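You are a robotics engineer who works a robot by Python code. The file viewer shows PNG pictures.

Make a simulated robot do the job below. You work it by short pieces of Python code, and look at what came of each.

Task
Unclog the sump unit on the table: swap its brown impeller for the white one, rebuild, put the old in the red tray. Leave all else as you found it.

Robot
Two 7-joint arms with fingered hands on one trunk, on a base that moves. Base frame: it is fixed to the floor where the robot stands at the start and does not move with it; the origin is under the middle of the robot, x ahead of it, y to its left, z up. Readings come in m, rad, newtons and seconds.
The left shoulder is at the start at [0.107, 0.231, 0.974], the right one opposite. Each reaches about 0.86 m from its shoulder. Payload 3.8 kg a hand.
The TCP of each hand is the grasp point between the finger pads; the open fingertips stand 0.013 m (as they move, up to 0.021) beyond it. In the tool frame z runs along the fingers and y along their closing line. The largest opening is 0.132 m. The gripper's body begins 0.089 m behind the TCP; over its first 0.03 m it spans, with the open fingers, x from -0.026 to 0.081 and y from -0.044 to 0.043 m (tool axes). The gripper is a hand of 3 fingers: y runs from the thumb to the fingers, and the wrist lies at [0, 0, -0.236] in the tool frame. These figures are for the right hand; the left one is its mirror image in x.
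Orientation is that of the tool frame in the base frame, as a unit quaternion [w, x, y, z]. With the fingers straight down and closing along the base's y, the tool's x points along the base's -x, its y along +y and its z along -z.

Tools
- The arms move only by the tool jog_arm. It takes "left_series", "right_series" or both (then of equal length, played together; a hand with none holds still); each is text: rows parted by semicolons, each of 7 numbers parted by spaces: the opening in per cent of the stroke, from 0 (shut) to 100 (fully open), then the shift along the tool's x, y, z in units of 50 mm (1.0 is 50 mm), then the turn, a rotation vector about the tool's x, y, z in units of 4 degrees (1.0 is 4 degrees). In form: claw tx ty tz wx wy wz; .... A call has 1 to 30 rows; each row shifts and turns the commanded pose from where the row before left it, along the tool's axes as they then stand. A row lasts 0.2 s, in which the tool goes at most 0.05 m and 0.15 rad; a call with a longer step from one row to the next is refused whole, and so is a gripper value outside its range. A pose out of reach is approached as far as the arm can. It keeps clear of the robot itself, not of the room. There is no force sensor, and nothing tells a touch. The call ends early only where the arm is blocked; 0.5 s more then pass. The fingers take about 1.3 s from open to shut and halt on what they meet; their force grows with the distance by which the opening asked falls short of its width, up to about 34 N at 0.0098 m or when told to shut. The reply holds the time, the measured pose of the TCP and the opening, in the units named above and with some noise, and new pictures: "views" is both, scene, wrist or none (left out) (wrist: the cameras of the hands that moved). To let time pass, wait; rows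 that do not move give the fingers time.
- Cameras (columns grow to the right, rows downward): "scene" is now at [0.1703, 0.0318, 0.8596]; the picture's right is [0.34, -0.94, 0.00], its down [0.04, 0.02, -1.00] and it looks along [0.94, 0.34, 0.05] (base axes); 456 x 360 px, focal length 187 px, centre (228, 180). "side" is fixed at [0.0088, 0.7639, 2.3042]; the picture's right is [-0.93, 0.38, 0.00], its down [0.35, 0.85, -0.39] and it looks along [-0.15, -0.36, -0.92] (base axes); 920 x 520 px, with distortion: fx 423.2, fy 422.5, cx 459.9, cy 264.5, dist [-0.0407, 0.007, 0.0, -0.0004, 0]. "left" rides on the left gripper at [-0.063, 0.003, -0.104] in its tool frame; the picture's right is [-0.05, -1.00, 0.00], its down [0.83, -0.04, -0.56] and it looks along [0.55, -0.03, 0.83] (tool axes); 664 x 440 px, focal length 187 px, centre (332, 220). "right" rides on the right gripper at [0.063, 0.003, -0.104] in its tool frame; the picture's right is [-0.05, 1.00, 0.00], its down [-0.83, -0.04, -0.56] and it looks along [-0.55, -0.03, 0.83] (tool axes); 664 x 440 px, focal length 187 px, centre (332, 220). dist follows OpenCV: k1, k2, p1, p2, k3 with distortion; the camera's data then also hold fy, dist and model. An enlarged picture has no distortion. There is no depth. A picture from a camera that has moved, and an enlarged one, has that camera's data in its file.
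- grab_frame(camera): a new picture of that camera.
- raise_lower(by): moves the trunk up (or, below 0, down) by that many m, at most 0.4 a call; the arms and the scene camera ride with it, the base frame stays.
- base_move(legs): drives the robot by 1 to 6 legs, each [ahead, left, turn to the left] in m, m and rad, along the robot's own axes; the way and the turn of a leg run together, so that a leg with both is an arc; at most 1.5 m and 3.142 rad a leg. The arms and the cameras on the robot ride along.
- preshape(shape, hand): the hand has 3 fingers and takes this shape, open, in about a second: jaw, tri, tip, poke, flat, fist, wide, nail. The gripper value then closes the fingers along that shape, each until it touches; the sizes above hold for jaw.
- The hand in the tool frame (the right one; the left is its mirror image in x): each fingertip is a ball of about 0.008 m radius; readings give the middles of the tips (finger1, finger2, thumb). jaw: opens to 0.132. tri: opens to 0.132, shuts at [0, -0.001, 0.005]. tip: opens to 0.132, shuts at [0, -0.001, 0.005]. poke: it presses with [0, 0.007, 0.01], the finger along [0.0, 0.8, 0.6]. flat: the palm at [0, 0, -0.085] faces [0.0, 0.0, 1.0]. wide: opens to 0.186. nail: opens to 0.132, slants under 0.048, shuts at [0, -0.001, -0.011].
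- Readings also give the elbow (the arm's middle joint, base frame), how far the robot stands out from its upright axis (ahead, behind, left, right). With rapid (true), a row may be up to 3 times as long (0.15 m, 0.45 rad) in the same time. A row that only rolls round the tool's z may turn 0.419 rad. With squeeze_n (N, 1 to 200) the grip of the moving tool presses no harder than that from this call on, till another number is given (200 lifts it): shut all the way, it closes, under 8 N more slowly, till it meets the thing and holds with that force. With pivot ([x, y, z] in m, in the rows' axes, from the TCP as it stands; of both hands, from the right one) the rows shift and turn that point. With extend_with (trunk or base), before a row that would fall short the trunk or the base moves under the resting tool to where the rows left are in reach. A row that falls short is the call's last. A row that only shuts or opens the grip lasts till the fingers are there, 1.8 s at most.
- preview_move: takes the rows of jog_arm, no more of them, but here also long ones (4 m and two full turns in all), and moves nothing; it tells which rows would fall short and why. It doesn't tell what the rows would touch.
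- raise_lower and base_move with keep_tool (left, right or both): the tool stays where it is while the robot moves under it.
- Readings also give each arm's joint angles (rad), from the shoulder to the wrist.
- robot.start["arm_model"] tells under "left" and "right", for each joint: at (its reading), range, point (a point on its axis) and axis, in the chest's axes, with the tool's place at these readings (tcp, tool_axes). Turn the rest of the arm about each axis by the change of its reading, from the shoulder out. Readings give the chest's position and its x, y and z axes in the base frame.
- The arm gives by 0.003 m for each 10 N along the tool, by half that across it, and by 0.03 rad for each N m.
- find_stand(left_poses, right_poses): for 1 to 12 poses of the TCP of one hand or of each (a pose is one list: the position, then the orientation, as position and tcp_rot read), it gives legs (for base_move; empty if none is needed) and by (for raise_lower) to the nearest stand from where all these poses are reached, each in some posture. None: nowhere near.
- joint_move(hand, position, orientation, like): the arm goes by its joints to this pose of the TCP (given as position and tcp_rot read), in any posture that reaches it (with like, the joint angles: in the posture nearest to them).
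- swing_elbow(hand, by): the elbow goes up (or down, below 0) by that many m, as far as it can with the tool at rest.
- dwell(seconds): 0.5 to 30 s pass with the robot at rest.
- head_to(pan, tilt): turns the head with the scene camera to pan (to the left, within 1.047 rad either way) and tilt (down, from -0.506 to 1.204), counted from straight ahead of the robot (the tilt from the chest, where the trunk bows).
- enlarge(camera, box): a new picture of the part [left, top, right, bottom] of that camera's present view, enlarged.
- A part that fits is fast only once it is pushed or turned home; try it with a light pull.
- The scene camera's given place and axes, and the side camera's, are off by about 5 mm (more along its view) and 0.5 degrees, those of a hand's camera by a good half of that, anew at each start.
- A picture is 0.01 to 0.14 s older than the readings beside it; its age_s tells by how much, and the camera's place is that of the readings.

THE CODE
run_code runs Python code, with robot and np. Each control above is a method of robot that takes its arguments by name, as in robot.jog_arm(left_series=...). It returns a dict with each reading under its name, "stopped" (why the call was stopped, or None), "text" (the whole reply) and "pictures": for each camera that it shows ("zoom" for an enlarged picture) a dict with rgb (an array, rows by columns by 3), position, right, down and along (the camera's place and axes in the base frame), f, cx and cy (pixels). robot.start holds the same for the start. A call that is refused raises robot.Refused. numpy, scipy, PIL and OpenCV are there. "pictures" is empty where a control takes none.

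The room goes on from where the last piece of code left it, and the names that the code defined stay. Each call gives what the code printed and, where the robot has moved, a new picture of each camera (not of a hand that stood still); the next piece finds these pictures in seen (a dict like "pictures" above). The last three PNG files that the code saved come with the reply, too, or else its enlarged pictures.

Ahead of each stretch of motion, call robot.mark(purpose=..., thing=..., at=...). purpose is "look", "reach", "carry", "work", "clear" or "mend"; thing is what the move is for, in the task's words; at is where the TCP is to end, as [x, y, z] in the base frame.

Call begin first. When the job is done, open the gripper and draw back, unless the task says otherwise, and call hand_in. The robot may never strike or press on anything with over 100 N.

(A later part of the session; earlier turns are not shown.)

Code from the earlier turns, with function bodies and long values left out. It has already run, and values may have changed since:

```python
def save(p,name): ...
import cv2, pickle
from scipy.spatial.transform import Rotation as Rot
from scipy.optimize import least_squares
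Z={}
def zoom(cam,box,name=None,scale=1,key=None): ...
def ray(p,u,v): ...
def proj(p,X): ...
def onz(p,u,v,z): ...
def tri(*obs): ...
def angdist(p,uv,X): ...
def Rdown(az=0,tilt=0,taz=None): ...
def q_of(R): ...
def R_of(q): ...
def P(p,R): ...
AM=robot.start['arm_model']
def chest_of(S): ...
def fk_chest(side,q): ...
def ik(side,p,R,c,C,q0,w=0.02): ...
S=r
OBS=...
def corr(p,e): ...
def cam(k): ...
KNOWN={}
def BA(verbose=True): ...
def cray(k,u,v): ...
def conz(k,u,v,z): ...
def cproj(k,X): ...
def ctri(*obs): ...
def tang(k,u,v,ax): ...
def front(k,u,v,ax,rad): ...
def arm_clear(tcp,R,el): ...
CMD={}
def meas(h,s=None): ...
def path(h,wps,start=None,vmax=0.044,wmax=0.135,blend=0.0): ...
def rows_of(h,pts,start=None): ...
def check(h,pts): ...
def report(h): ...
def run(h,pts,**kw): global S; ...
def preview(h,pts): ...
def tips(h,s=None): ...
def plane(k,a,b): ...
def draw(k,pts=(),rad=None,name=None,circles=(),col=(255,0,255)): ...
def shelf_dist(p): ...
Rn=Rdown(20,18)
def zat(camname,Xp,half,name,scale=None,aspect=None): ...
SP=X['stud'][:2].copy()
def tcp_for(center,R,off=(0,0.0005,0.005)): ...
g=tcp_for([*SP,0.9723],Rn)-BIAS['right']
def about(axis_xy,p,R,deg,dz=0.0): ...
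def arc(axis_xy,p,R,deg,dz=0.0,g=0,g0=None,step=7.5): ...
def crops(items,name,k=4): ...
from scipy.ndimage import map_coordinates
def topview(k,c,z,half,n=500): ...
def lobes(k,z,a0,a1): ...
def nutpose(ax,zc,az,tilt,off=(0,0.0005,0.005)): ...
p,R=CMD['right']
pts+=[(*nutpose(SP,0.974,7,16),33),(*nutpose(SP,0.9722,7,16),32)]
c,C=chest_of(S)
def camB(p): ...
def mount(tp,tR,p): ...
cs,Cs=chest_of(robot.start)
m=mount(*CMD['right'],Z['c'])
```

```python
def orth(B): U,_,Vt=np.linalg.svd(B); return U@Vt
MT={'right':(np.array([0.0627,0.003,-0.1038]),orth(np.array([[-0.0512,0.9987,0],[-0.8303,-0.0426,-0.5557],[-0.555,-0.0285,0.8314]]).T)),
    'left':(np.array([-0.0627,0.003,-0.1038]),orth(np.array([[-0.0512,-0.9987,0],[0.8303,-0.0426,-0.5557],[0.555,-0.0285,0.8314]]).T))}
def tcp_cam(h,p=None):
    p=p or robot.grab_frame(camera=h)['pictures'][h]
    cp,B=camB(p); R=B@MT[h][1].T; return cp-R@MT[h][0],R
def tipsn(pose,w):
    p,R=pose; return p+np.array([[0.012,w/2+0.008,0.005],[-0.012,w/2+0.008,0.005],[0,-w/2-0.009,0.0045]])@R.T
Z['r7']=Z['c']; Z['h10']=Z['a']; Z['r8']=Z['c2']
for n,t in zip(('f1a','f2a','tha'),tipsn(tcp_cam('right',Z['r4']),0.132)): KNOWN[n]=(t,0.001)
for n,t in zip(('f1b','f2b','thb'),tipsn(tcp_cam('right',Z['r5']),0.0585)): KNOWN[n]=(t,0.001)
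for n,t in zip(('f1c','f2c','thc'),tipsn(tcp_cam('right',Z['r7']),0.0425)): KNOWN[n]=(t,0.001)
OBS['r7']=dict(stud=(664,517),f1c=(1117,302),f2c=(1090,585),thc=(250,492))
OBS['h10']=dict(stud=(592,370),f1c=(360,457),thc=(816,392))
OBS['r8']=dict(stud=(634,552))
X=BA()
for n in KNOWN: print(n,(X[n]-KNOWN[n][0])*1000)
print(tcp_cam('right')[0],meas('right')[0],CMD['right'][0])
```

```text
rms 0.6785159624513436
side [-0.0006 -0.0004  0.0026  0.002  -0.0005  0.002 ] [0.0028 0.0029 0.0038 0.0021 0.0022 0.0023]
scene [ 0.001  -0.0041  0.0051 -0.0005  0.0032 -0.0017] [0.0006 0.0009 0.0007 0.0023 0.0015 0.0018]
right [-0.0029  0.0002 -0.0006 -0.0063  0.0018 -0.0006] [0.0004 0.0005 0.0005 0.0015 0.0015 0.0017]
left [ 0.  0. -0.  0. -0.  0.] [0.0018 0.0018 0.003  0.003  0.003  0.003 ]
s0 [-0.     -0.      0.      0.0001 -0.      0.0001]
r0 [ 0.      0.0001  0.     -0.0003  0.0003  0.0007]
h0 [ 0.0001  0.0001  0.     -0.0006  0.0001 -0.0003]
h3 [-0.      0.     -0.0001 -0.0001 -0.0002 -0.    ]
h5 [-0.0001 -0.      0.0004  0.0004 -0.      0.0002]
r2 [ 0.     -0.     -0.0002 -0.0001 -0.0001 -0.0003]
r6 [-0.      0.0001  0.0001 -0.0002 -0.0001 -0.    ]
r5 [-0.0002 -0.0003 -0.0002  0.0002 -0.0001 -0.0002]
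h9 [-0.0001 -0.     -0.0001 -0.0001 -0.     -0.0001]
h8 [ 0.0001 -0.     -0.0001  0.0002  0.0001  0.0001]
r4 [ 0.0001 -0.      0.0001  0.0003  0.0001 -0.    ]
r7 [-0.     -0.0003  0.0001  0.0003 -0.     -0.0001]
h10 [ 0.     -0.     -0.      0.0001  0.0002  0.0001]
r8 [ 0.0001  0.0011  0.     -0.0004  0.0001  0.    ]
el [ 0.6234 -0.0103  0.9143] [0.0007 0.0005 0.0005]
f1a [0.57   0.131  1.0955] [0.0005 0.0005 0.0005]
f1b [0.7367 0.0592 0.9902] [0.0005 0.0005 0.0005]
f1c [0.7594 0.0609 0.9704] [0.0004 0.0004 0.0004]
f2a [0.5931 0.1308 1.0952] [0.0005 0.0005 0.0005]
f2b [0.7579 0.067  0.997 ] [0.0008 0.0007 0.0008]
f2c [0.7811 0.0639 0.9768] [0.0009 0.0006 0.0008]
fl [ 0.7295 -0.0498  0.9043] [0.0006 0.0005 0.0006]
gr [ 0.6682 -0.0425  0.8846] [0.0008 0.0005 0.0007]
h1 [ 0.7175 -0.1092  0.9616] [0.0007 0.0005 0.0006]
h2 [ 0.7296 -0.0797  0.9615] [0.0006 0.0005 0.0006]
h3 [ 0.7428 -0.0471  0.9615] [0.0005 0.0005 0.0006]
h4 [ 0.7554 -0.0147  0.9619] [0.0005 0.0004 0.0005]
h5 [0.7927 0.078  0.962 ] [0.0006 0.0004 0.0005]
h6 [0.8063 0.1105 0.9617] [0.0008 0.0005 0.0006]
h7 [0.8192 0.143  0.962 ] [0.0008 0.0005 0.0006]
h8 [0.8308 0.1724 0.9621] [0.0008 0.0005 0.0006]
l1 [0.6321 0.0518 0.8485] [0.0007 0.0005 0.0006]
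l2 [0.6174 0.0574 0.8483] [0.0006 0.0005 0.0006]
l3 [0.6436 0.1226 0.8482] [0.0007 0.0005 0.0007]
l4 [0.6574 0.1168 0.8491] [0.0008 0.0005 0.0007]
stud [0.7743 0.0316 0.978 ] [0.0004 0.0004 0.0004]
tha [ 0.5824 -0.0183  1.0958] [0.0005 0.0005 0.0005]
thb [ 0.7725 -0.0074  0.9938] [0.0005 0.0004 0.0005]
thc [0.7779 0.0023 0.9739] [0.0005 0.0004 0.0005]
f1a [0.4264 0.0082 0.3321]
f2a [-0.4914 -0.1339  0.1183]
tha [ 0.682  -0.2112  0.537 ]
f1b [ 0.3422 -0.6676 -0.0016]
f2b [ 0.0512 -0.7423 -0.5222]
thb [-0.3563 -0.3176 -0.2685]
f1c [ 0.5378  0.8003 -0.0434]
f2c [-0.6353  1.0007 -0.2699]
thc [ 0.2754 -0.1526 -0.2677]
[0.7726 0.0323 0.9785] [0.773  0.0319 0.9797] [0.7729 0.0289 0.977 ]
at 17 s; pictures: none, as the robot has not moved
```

```python
SP=X['stud'][:2].copy()
def rebase(h): CMD[h]=tcp_cam(h)
def report(h):
    p,R=tcp_cam(h); pc,Rc=CMD[h]
    print(h,'t',S['t'],'tcp',p,'tcp-cmd mm',np.round((p-pc)*1000,1),'rot deg',np.round(np.degrees(Rot.from_matrix(R@Rc.T).as_rotvec()),2),'w',S[h+'_width'],'stopped',S['stopped'])
    print('   tips',S[h+'_fingertips'],'elbow',S[h+'_elbow'],'clear %.3f'%arm_clear(p,R,S[h+'_elbow']),'q',S[h+'_joint angles'],'chest',S['chest position'])
def tips(h):
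    p,R=tcp_cam(h); return p+np.array(S[h+'_fingertips'])@R.T
zat('right',[*SP,0.97],45,'n0'); lobes('n0',0.9673,140,235)
rebase('right')
robot.mark(purpose='work',thing='red nut of the sump unit',at=(g+[0,0,0.02]).tolist())
g,Rg=nutpose(SP,0.973,7,16)
run('right',[(g,Rg,28),(g,Rg,0)],squeeze_n=30); print(tips('right'))
zat('right',[*SP,0.97],45,'n1'); lobes('n1',0.9673,145,225)
run('right',arc(SP,g,Rg,13,0,0,step=4.5)); print(tips('right'))
zat('right',[*SP,0.97],45,'n2'); lobes('n2',0.9673,158,238)
zat('scene',[*SP,0.965],38,'b')
```

```text
n0 [(8, 0.033, 13.4), (10, 0.029, 17.7), (12, 0.047, 20.4), (14, 0.044, 18.9), (16, 0.017, 12.9), (18, 0.033, 8.0), (20, 0.025, 5.2)]
right t 18.7 tcp [0.773  0.0315 0.978 ] tcp-cmd mm [-0.   0.6  0.2] rot deg [ 0.39  0.11 -0.37] w 0.0224 stopped None
   tips [[0.012, 0.0217, 0.006], [-0.0123, 0.0161, 0.0047], [-0.0004, -0.0197, 0.0038]] elbow [0.5655, -0.2425, 1.2169] clear 0.017 q [2.19, 1.066, -1.506, 1.784, 1.642, -1.354, -0.482] chest [0.2518, 0.1394, 1.1022]
[[0.7606 0.052  0.9691]
 [0.7842 0.0491 0.977 ]
 [0.7767 0.0122 0.9743]]
n1 [(8, 0.032, 12.9), (10, 0.03, 16.3), (12, 0.049, 17.4), (14, 0.048, 15.6), (16, 0.019, 11.2), (18, 0.033, 5.0), (20, 0.035, 3.3)]
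right t 19.7 tcp [0.774  0.0306 0.9787] tcp-cmd mm [ 0.8 -0.   0.9] rot deg [ 0.51  0.57 -0.29] w 0.0224 stopped None
   tips [[0.012, 0.0217, 0.006], [-0.0123, 0.0161, 0.0047], [-0.0004, -0.0197, 0.0038]] elbow [0.5622, -0.2507, 1.2167] clear 0.013 q [2.168, 1.096, -1.497, 1.778, 1.682, -1.306, -0.749] chest [0.251, 0.141, 1.1028]
[[0.7573 0.0478 0.97  ]
 [0.7809 0.0502 0.9777]
 [0.7819 0.0126 0.9749]]
n2 [(8, 0.019, 33.9), (10, 0.034, 33.9), (12, 0.046, 1.3), (14, 0.035, 2.2), (16, 0.019, 21.4), (18, 0.033, 17.1), (20, 0.033, 15.1)]
at 20 s; pictures: scene, right, side, n1.png, n2.png, b.png
```

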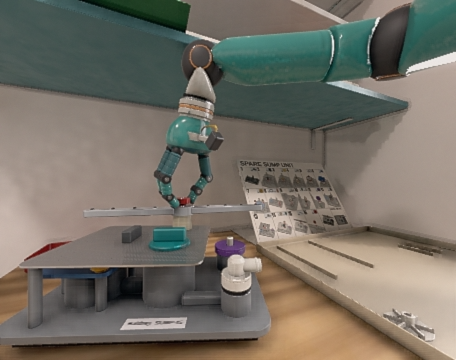

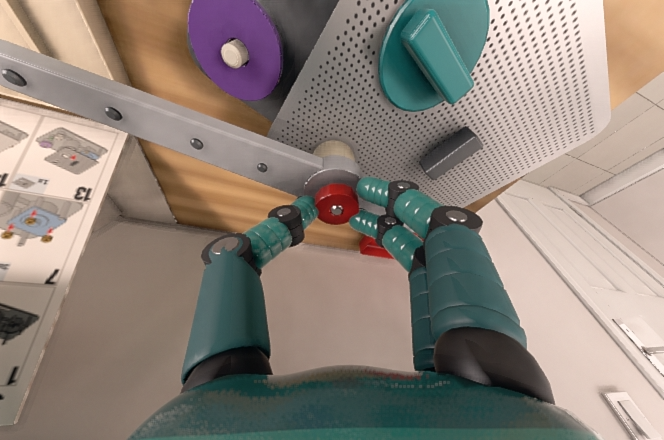

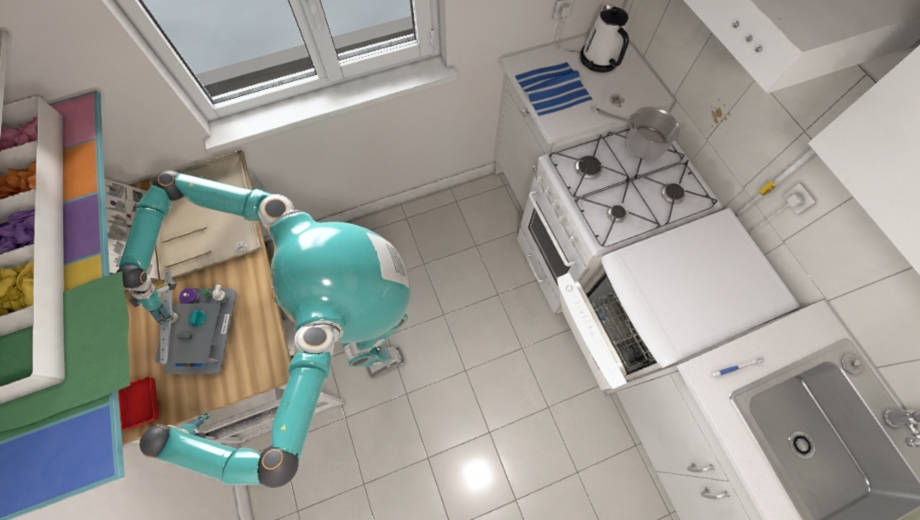

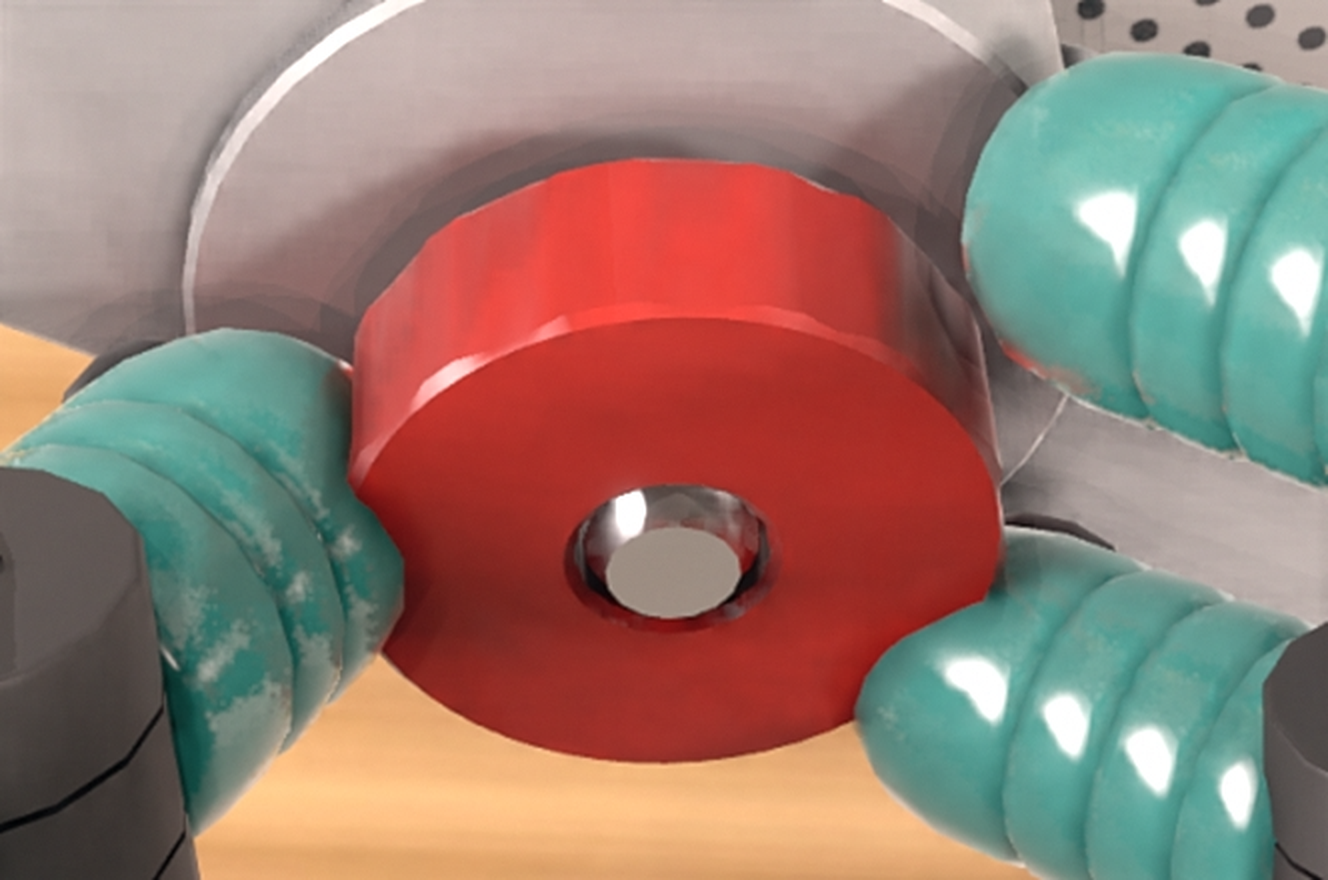

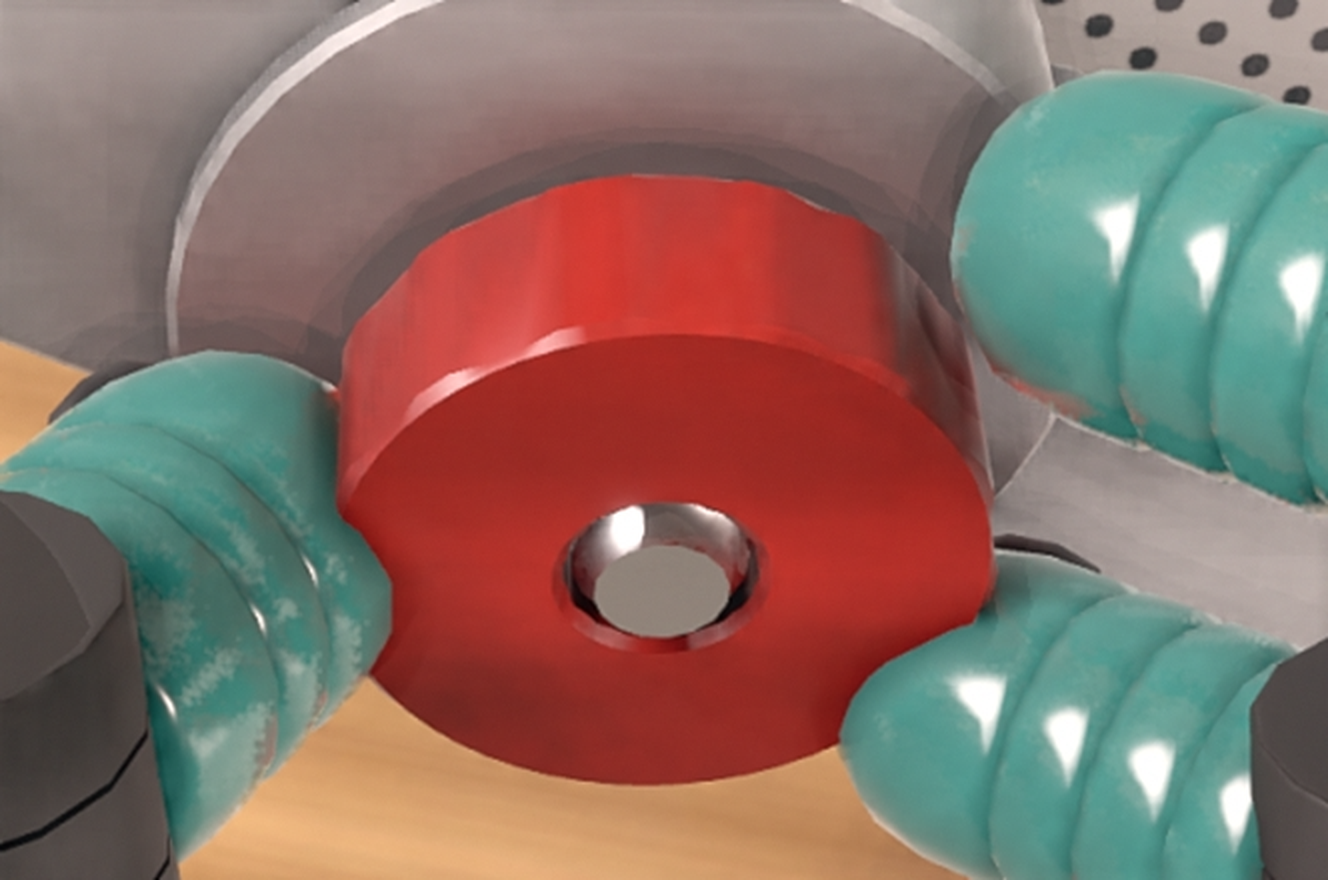

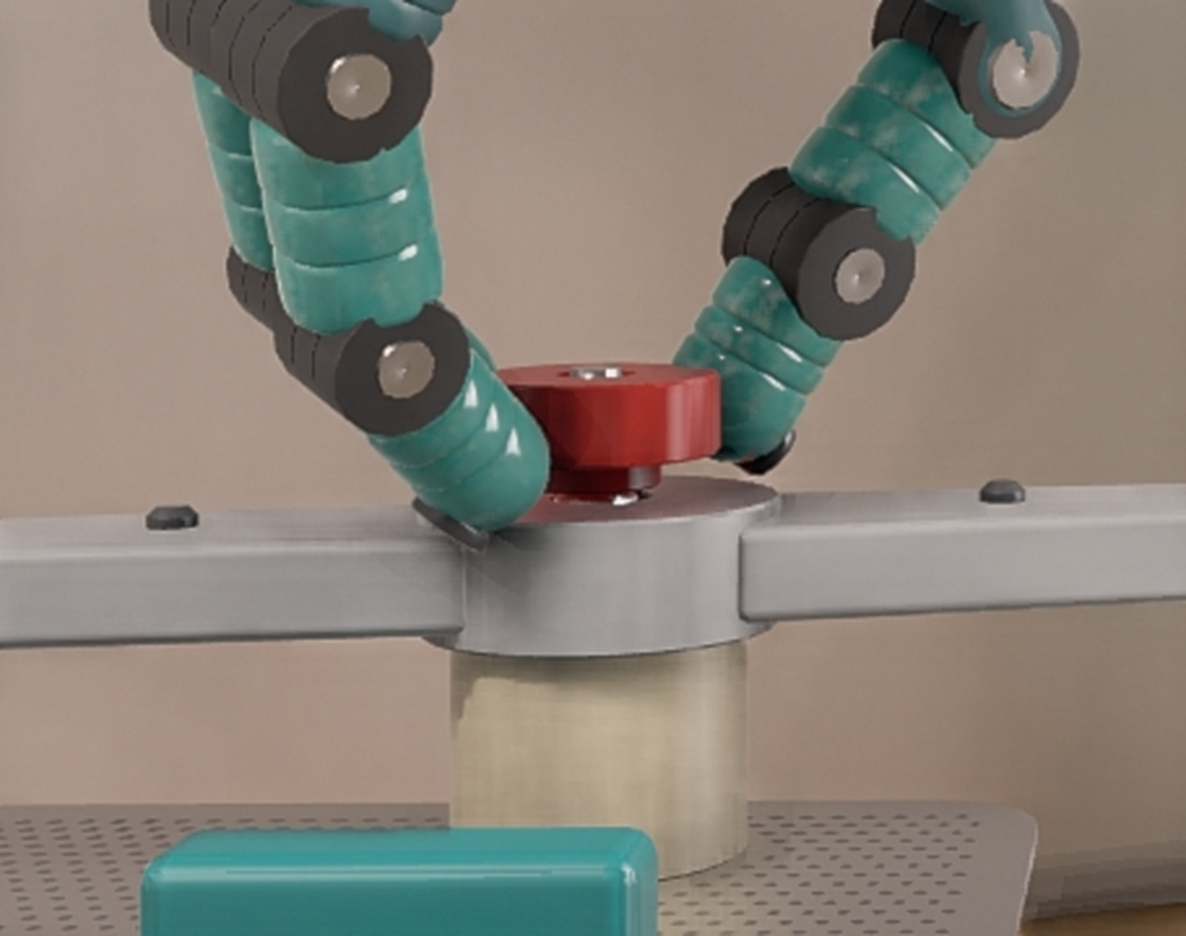

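```python
p,R=CMD['right']
run('right',path('right',[(p+[0,0,0.005],R,0,0.0025)])); print(tips('right'))
zat('right',[*SP,0.97],45,'n3')
zat('scene',[*SP,0.965],38,'b')
```

```text
right t 20.2 tcp [0.7744 0.0305 0.9783] tcp-cmd mm [ 1.3 -0.1 -4.5] rot deg [ 0.14  0.78 -0.29] w 0.0222 stopped None
   tips [[0.012, 0.0217, 0.006], [-0.0123, 0.0161, 0.0047], [-0.0004, -0.0197, 0.0038]] elbow [0.5642, -0.2521, 1.2129] clear 0.012 q [2.169, 1.094, -1.496, 1.777, 1.686, -1.312, -0.75] chest [0.2519, 0.1406, 1.1029]
[[0.7577 0.0476 0.9695]
 [0.7814 0.0501 0.9771]
 [0.7824 0.0124 0.9746]]
at 20 s; pictures: scene, side, n3.png, b.png
```

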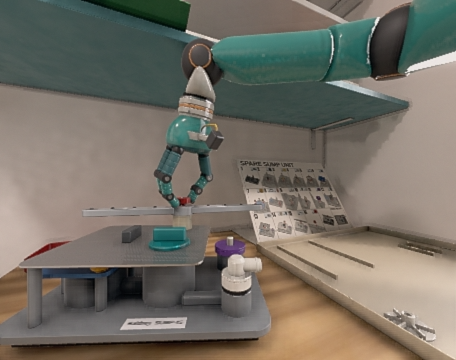

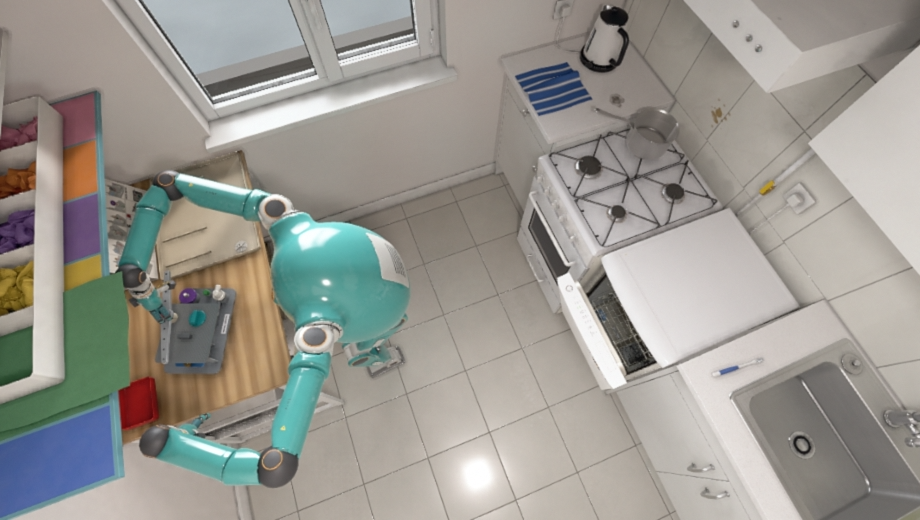

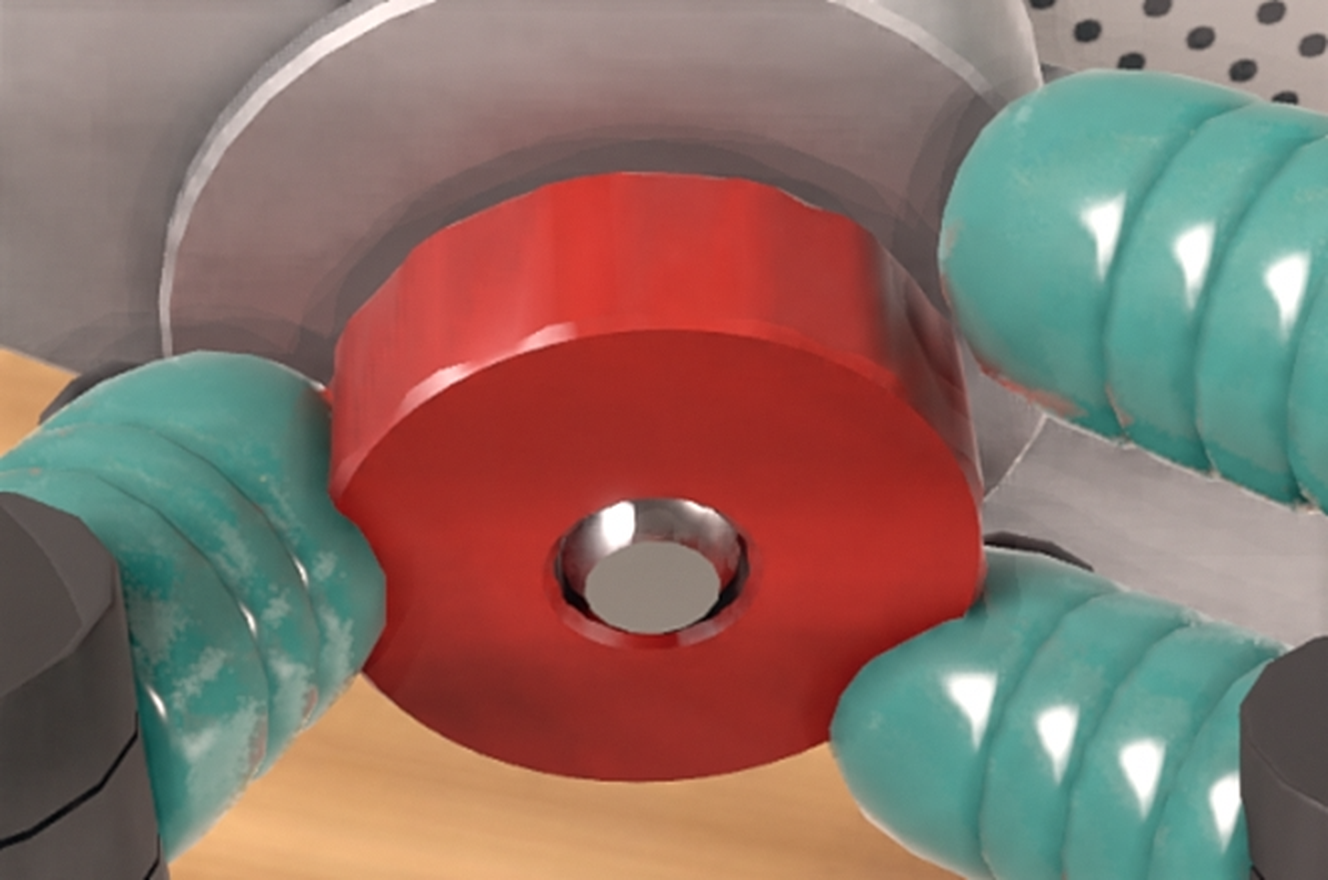

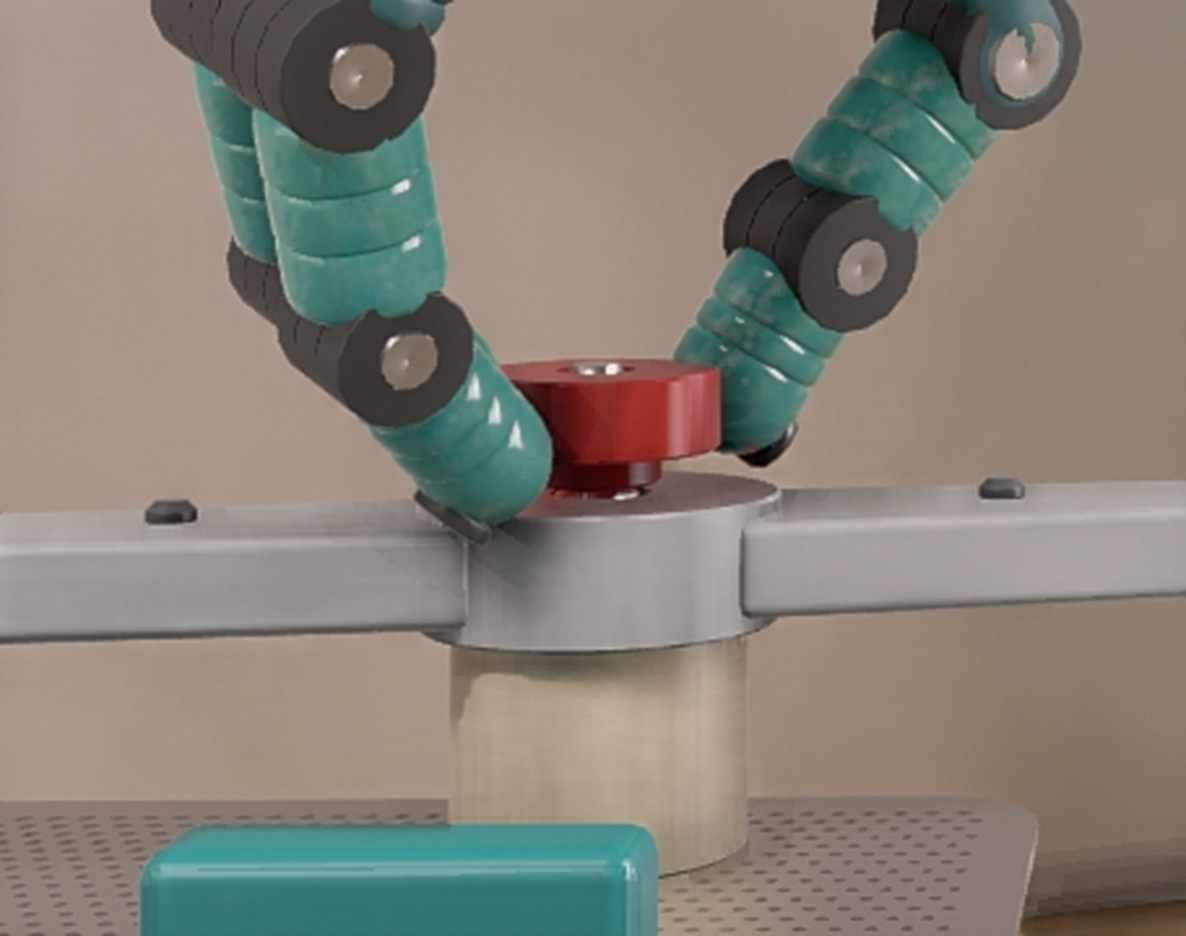

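```python
def edgefit(k,c,z,r,chan,dr=0.0012,angs=None,sign=None,show=False,it=2):
    """fit a horizontal circle near (c,r) in plane z to the strongest radial edge of chan(rgb)"""
    im=cv2.GaussianBlur(chan(Z[k]['rgb'].astype(np.float32)),(0,0),1.2); c=np.array(c[:2],float)
    ph=np.radians(np.arange(0,360,4.0) if angs is None else np.array(angs,float))
    for _ in range(it):
        rr=np.linspace(r-dr,r+dr,81); P_=[]
        for a in ph:
            uv=cproj(k,np.c_[c[0]+rr*np.cos(a),c[1]+rr*np.sin(a),np.full(len(rr),z)])-0.5
            s=np.gradient(map_coordinates(im,[uv[:,1],uv[:,0]],order=1,mode='nearest')); s=np.abs(s) if sign is None else sign*s
            j=int(np.argmax(s[2:-2]))+2; w=np.clip(s[max(j-3,0):j+4],0,None)+1e-9; rj=(rr[max(j-3,0):j+4]*w).sum()/w.sum()
            P_.append(c+rj*np.array([np.cos(a),np.sin(a)]))
        P_=np.array(P_)
        f=least_squares(lambda x:np.linalg.norm(P_-x[:2],axis=1)-x[2],[*c,r],loss='cauchy',f_scale=0.0001,x_scale=1e-3)
        c,r=f.x[:2],f.x[2]; dr*=0.6
    return c,r,float(np.median(np.abs(f.fun)))
redness=lambda im:(im[...,0]-im[...,1])/(im.sum(-1)+10)
gray=lambda im:im.mean(-1)
for k,uv in [('r5',(666,503)),('r8',(634,552)),('r7',(664,517)),('n1',(672,572)),('n2',(662,590)),('n3',(652,586))]:
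    s0=conz(k,*uv,0.978); cs_,rs,e1=edgefit(k,s0,0.978,0.0025,lambda im:im[...,1],dr=0.0007)
    o=cam(k)['position']; d=cs_-o[:2]; dist=np.linalg.norm(d); d/=dist; az=np.degrees(np.arctan2(d[1],d[0])); tn=dist/(o[2]-0.978)
    cn,rn,e2=edgefit(k,cs_-d*0.0008,0.978,0.0143,lambda im:im[...,0]*0+np.log(im[...,1]+8),dr=0.0008,angs=np.r_[az+np.arange(-32,33,3),az+180+np.arange(-50,51,3)])
    ch,rh,e3=edgefit(k,cs_-d*0.0008,0.978,0.0041,redness,dr=0.0006,angs=az+180+np.arange(-60,61,4),sign=1)
    print(k,cs_,round(rs,5),'nut',round(rn,5),'dz mm %.2f'%((cn-cs_)@d/tn*1000),'lat %.2f'%(np.cross(d,cn-cs_)*1000),'near hole edge %.2f'%(((ch-d*rh)-cs_)@d*1000),'tan %.2f'%tn,np.round([e1*1e3,e2*1e3,e3*1e3],3))
```

```text
r5 [0.7753 0.0321] 0.00303 nut 0.01435 dz mm -0.98 lat 0.08 near hole edge -5.84 tan 1.08 [0.053 0.048 0.033]
r8 [0.7737 0.03  ] 0.00299 nut 0.01435 dz mm -0.76 lat 0.02 near hole edge -5.68 tan 1.14 [0.016 0.023 0.048]
r7 [0.7749 0.0316] 0.00303 nut 0.01443 dz mm -0.79 lat 0.06 near hole edge -5.79 tan 1.10 [0.021 0.024 0.041]
n1 [0.7749 0.0319] 0.00303 nut 0.01451 dz mm -0.79 lat 0.07 near hole edge -5.75 tan 1.10 [0.016 0.021 0.018]
n2 [0.7762 0.0317] 0.00304 nut 0.0146 dz mm -0.75 lat 0.07 near hole edge -5.77 tan 1.08 [0.02  0.02  0.032]
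n3 [0.776  0.0315] 0.00301 nut 0.01445 dz mm -0.74 lat 0.09 near hole edge -5.71 tan 1.07 [0.02  0.02  0.047]
at 20 s; pictures: none, as the robot has not moved
```

```python
c,C=chest_of(S)
for th in (16,18,20):
  for rng_ in (range(20,131,22),range(20,-131,-22)):
    q=np.array(S['right_joint angles']); out=[]
    for az in rng_:
        p,R=nutpose(SP,0.975,az,th); q,e,el,sh=ik('right',p,R,c,C,q); out.append('%d:%.0f(el%.2f q6 %.2f q7 %.2f)'%(az,1000*arm_clear(p,R,el),el[2],q[5],q[6]))
    print(th,' '.join(out))
```

```text
16 20:14(el1.22 q6 -1.31 q7 -0.74) 42:8(el1.21 q6 -1.28 q7 -1.21) 64:6(el1.20 q6 -1.31 q7 -1.69) 86:6(el1.19 q6 -1.39 q7 -2.15) 108:6(el1.18 q6 -1.51 q7 -2.59) 130:6(el1.17 q6 -1.64 q7 -3.00)
16 20:14(el1.22 q6 -1.31 q7 -0.74) -2:16(el1.23 q6 -1.38 q7 -0.31) -24:13(el1.23 q6 -1.46 q7 0.07) -46:8(el1.24 q6 -1.55 q7 0.42) -68:3(el1.24 q6 -1.62 q7 0.73) -90:-0(el1.23 q6 -1.69 q7 1.03) -112:-2(el1.23 q6 -1.73 q7 1.32)
18 20:20(el1.22 q6 -1.29 q7 -0.72) 42:12(el1.21 q6 -1.24 q7 -1.20) 64:9(el1.19 q6 -1.27 q7 -1.69) 86:9(el1.18 q6 -1.36 q7 -2.17) 108:9(el1.17 q6 -1.49 q7 -2.61) 130:9(el1.16 q6 -1.68 q7 -3.00)
18 20:20(el1.22 q6 -1.29 q7 -0.72) -2:23(el1.23 q6 -1.37 q7 -0.28) -24:19(el1.23 q6 -1.47 q7 0.10) -46:12(el1.24 q6 -1.56 q7 0.44) -68:6(el1.23 q6 -1.65 q7 0.75) -90:2(el1.23 q6 -1.72 q7 1.03) -112:1(el1.22 q6 -1.77 q7 1.31)
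20 20:27(el1.22 q6 -1.26 q7 -0.69) 42:17(el1.21 q6 -1.20 q7 -1.19) 64:12(el1.19 q6 -1.23 q7 -1.70) 86:12(el1.18 q6 -1.33 q7 -2.18) 108:12(el1.17 q6 -1.48 q7 -2.63) 130:12(el1.15 q6 -1.72 q7 -3.00)
20 20:27(el1.22 q6 -1.26 q7 -0.69) -2:30(el1.23 q6 -1.36 q7 -0.25) -24:26(el1.23 q6 -1.47 q7 0.14) -46:17(el1.23 q6 -1.58 q7 0.47) -68:9(el1.23 q6 -1.67 q7 0.76) -90:5(el1.23 q6 -1.75 q7 1.04) -112:4(el1.22 q6 -1.81 q7 1.31)
at 20 s; pictures: none, as the robot has not moved
```

```python
def nut_dz(k,ax,ztop,rnut=0.0144,rtip=0.003):
    cs_,rs,e1=edgefit(k,ax,ztop,rtip,lambda im:im[...,1],dr=0.0016,it=3)
    o=cam(k)['position']; d=cs_-o[:2]; dist=np.linalg.norm(d); d/=dist; az=np.degrees(np.arctan2(d[1],d[0])); tn=dist/(o[2]-ztop)
    cn,rn,e2=edgefit(k,cs_,ztop,rnut,lambda im:np.log(im[...,1]+8),dr=0.0016,angs=np.r_[az+np.arange(-32,33,3),az+180+np.arange(-50,51,3)],it=3)
    print('stud',cs_,'r %.4f nut r %.4f dz mm %.2f lat %.2f'%(rs,rn,(cn-cs_)@d/tn*1000,(d[0]*(cn-cs_)[1]-d[1]*(cn-cs_)[0])*1000),np.round([e1*1e3,e2*1e3],3))
TH=19
p,R=nutpose(SP,0.9748,20,TH)
run('right',[(p,CMD['right'][1],26),(p,R,26)]); rebase('right')
pts=[(p,R,0),(p,R,0)]+arc(SP,p,R,98,0.0004,0,step=8.2)
check('right',pts)
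run('right',pts,squeeze_n=10); print(tips('right'))
zat('right',[*SP,0.97],45,'n4'); nut_dz('n4',SP,0.978)
zat('scene',[*SP,0.965],38,'b')
```

```text
right t 21.1 tcp [0.7718 0.0309 0.9798] tcp-cmd mm [-1.1  0.4  0.3] rot deg [ 0.18 -0.04 -0.14] w 0.0315 stopped None
   tips [[0.0124, 0.025, 0.0061], [-0.0121, 0.0222, 0.005], [0.0002, -0.0263, 0.0037]] elbow [0.5567, -0.2586, 1.2161] clear 0.024 q [2.164, 1.124, -1.494, 1.843, 1.623, -1.271, -0.703] chest [0.2509, 0.1397, 1.1039]
rows 14 shelf clearance 0.010 at row 13 ik err 0.0000 q [ 1.99  0.98 -1.29  1.33  2.04 -1.56 -2.81] elbow [ 0.586 -0.231  1.17 ]
right t 24.4 tcp [0.7768 0.0299 0.981 ] tcp-cmd mm [ 1.3 -0.5  1. ] rot deg [-0.25  0.49  0.08] w 0.0226 stopped None
   tips [[0.0119, 0.0189, 0.0036], [-0.0126, 0.018, 0.0048], [-0.0004, -0.0195, 0.0042]] elbow [0.5875, -0.2295, 1.1672] clear 0.009 q [2.011, 0.979, -1.302, 1.319, 2.047, -1.573, -2.817] chest [0.2515, 0.1403, 1.1013]
[[0.7648 0.0121 0.9739]
 [0.7546 0.0333 0.9807]
 [0.7931 0.0406 0.9769]]
stud [0.7743 0.0314] r 0.0031 nut r 0.0147 dz mm -0.41 lat 0.02 [0.026 0.029]
at 24 s; pictures: scene, right, side, n4.png, b.png
```

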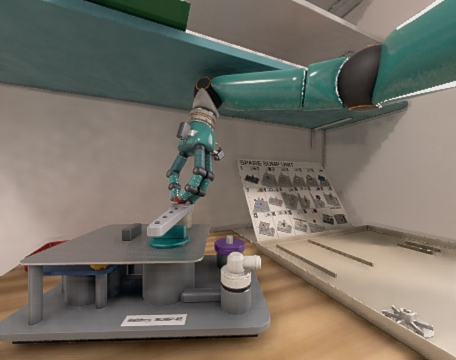

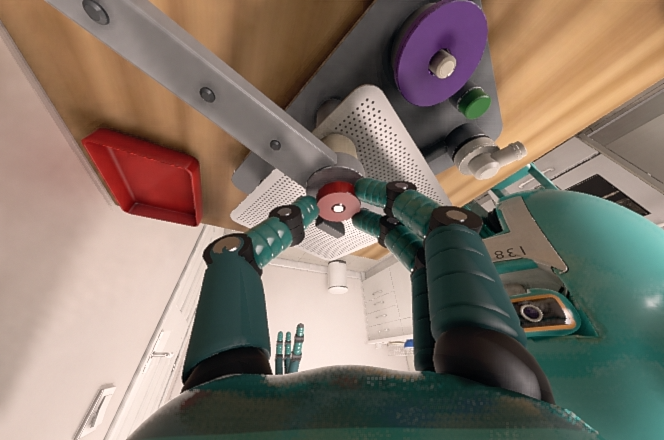

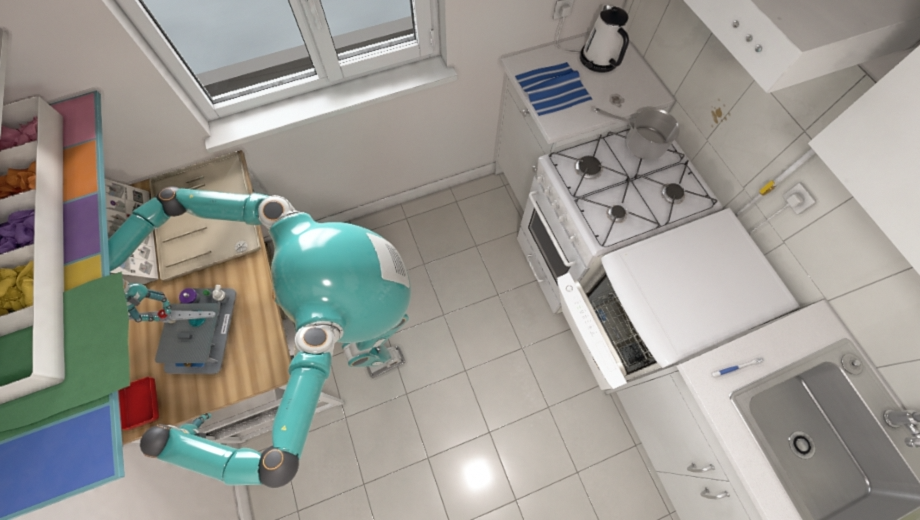

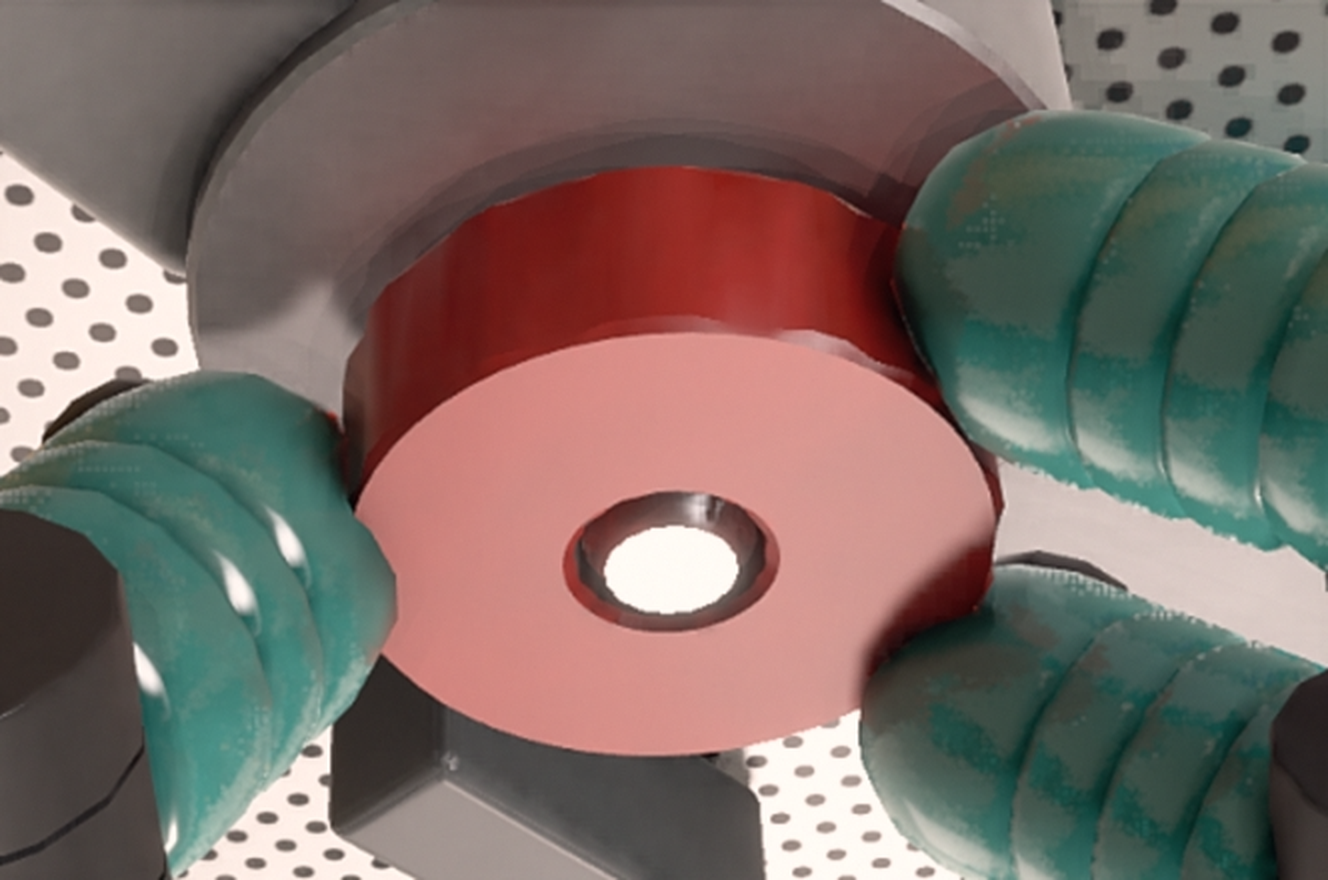

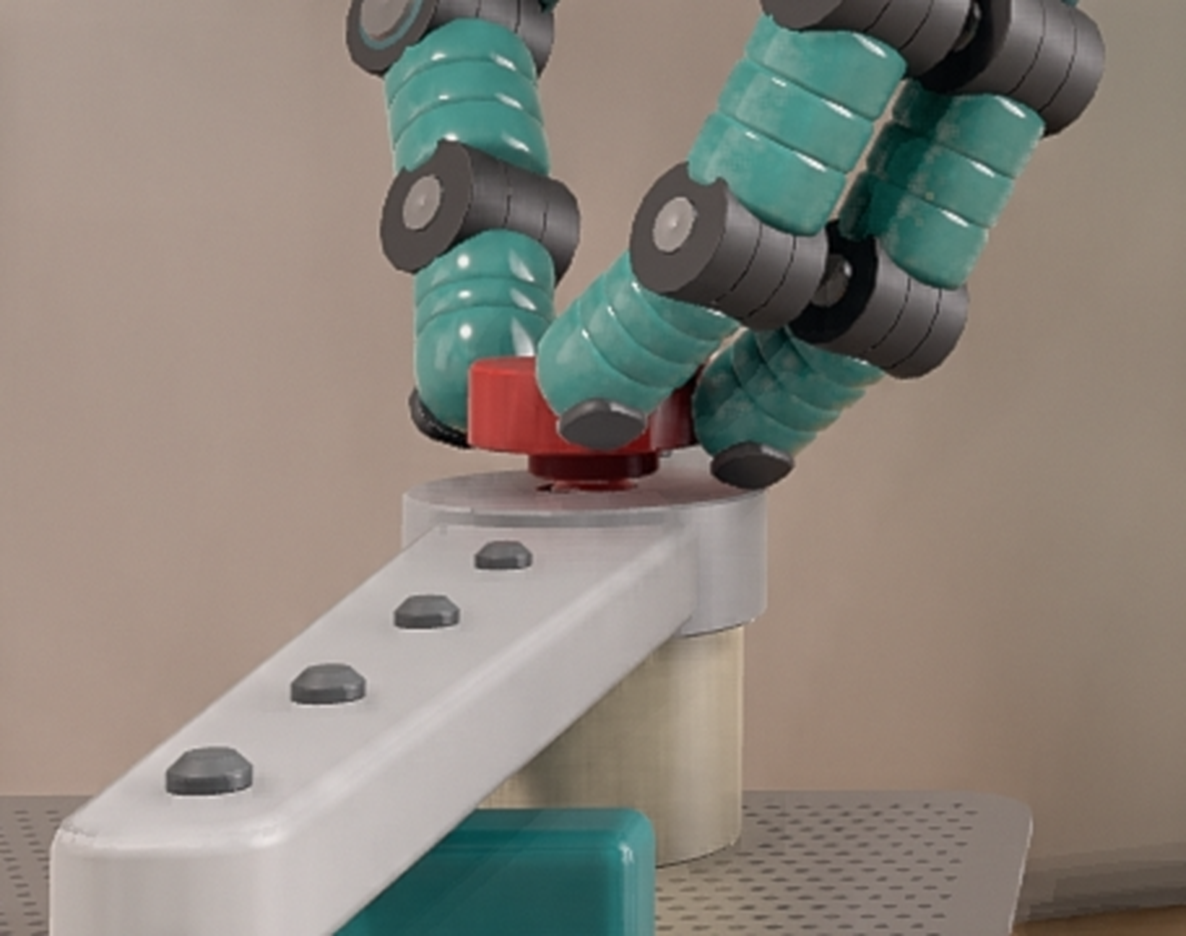

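```python
def cone(ax,z0,z1,a0,a1,th,g,step=8.3):
    n=int(np.ceil(abs(a1-a0)/step))
    return [(*nutpose(ax,z0+(z1-z0)*i/n,a0+(a1-a0)*i/n,th),g) for i in range(1,n+1)]
def red_stroke(zc,a_now,a0=-58,a1=118,pull=0.002,sq=10,dz=None):
    p,R=CMD['right']
    pts=[(p,R,31)]+cone(SP,zc+0.0005,zc,a_now,a0,TH,31)
    run('right',pts); rebase('right')
    p,R=nutpose(SP,zc,a0,TH); dz=0.00125*(a1-a0)/360 if dz is None else dz
    pts=[(p,R,26),(p,R,0)]+cone(SP,zc,zc+dz,a0,a1,TH,0)
    for i,f in ((-2,0.5),(-1,1)): pts[i]=(pts[i][0]+[0,0,pull*f],pts[i][1],0)
    check('right',pts)
    run('right',pts,squeeze_n=sq); print(tips('right'))
red_stroke(0.9758,118)
zat('right',[*SP,0.97],45,'n4'); nut_dz('n4',SP,0.978)
zat('scene',[*SP,0.965],38,'b')
```

```text
right t 30.2 tcp [0.7738 0.0328 0.9784] tcp-cmd mm [ 0.8  0.1 -2.2] rot deg [0.16 0.09 0.02] w 0.0403 stopped None
   tips [[0.0119, 0.0281, 0.0052], [-0.0116, 0.0292, 0.0055], [-0.0002, -0.0308, 0.0042]] elbow [0.5911, -0.1644, 1.2337] clear 0.011 q [2.29, 0.826, -1.623, 1.562, 1.689, -1.62, 0.62] chest [0.2519, 0.1399, 1.1012]
rows 24 shelf clearance 0.007 at row 23 ik err 0.0000 q [ 2.01  0.98 -1.29  1.33  2.04 -1.57 -2.8 ] elbow [ 0.587 -0.231  1.169]
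right t 36.0 tcp [0.7762 0.0292 0.9833] tcp-cmd mm [ 0.6 -1.2  0.1] rot deg [-0.29  0.34 -0.26] w 0.0222 stopped None
   tips [[0.0123, 0.0186, 0.0041], [-0.0123, 0.0166, 0.005], [-0.0004, -0.0202, 0.0038]] elbow [0.5866, -0.2317, 1.168] clear 0.006 q [1.998, 0.979, -1.285, 1.323, 2.035, -1.58, -2.803] chest [0.253, 0.1411, 1.103]
[[0.7644 0.0114 0.9756]
 [0.7553 0.0332 0.9827]
 [0.7933 0.04   0.9797]]
stud [0.7739 0.0308] r 0.0030 nut r 0.0147 dz mm 0.24 lat -0.02 [0.015 0.026]
at 36 s; pictures: scene, side, n4.png, b.png
```

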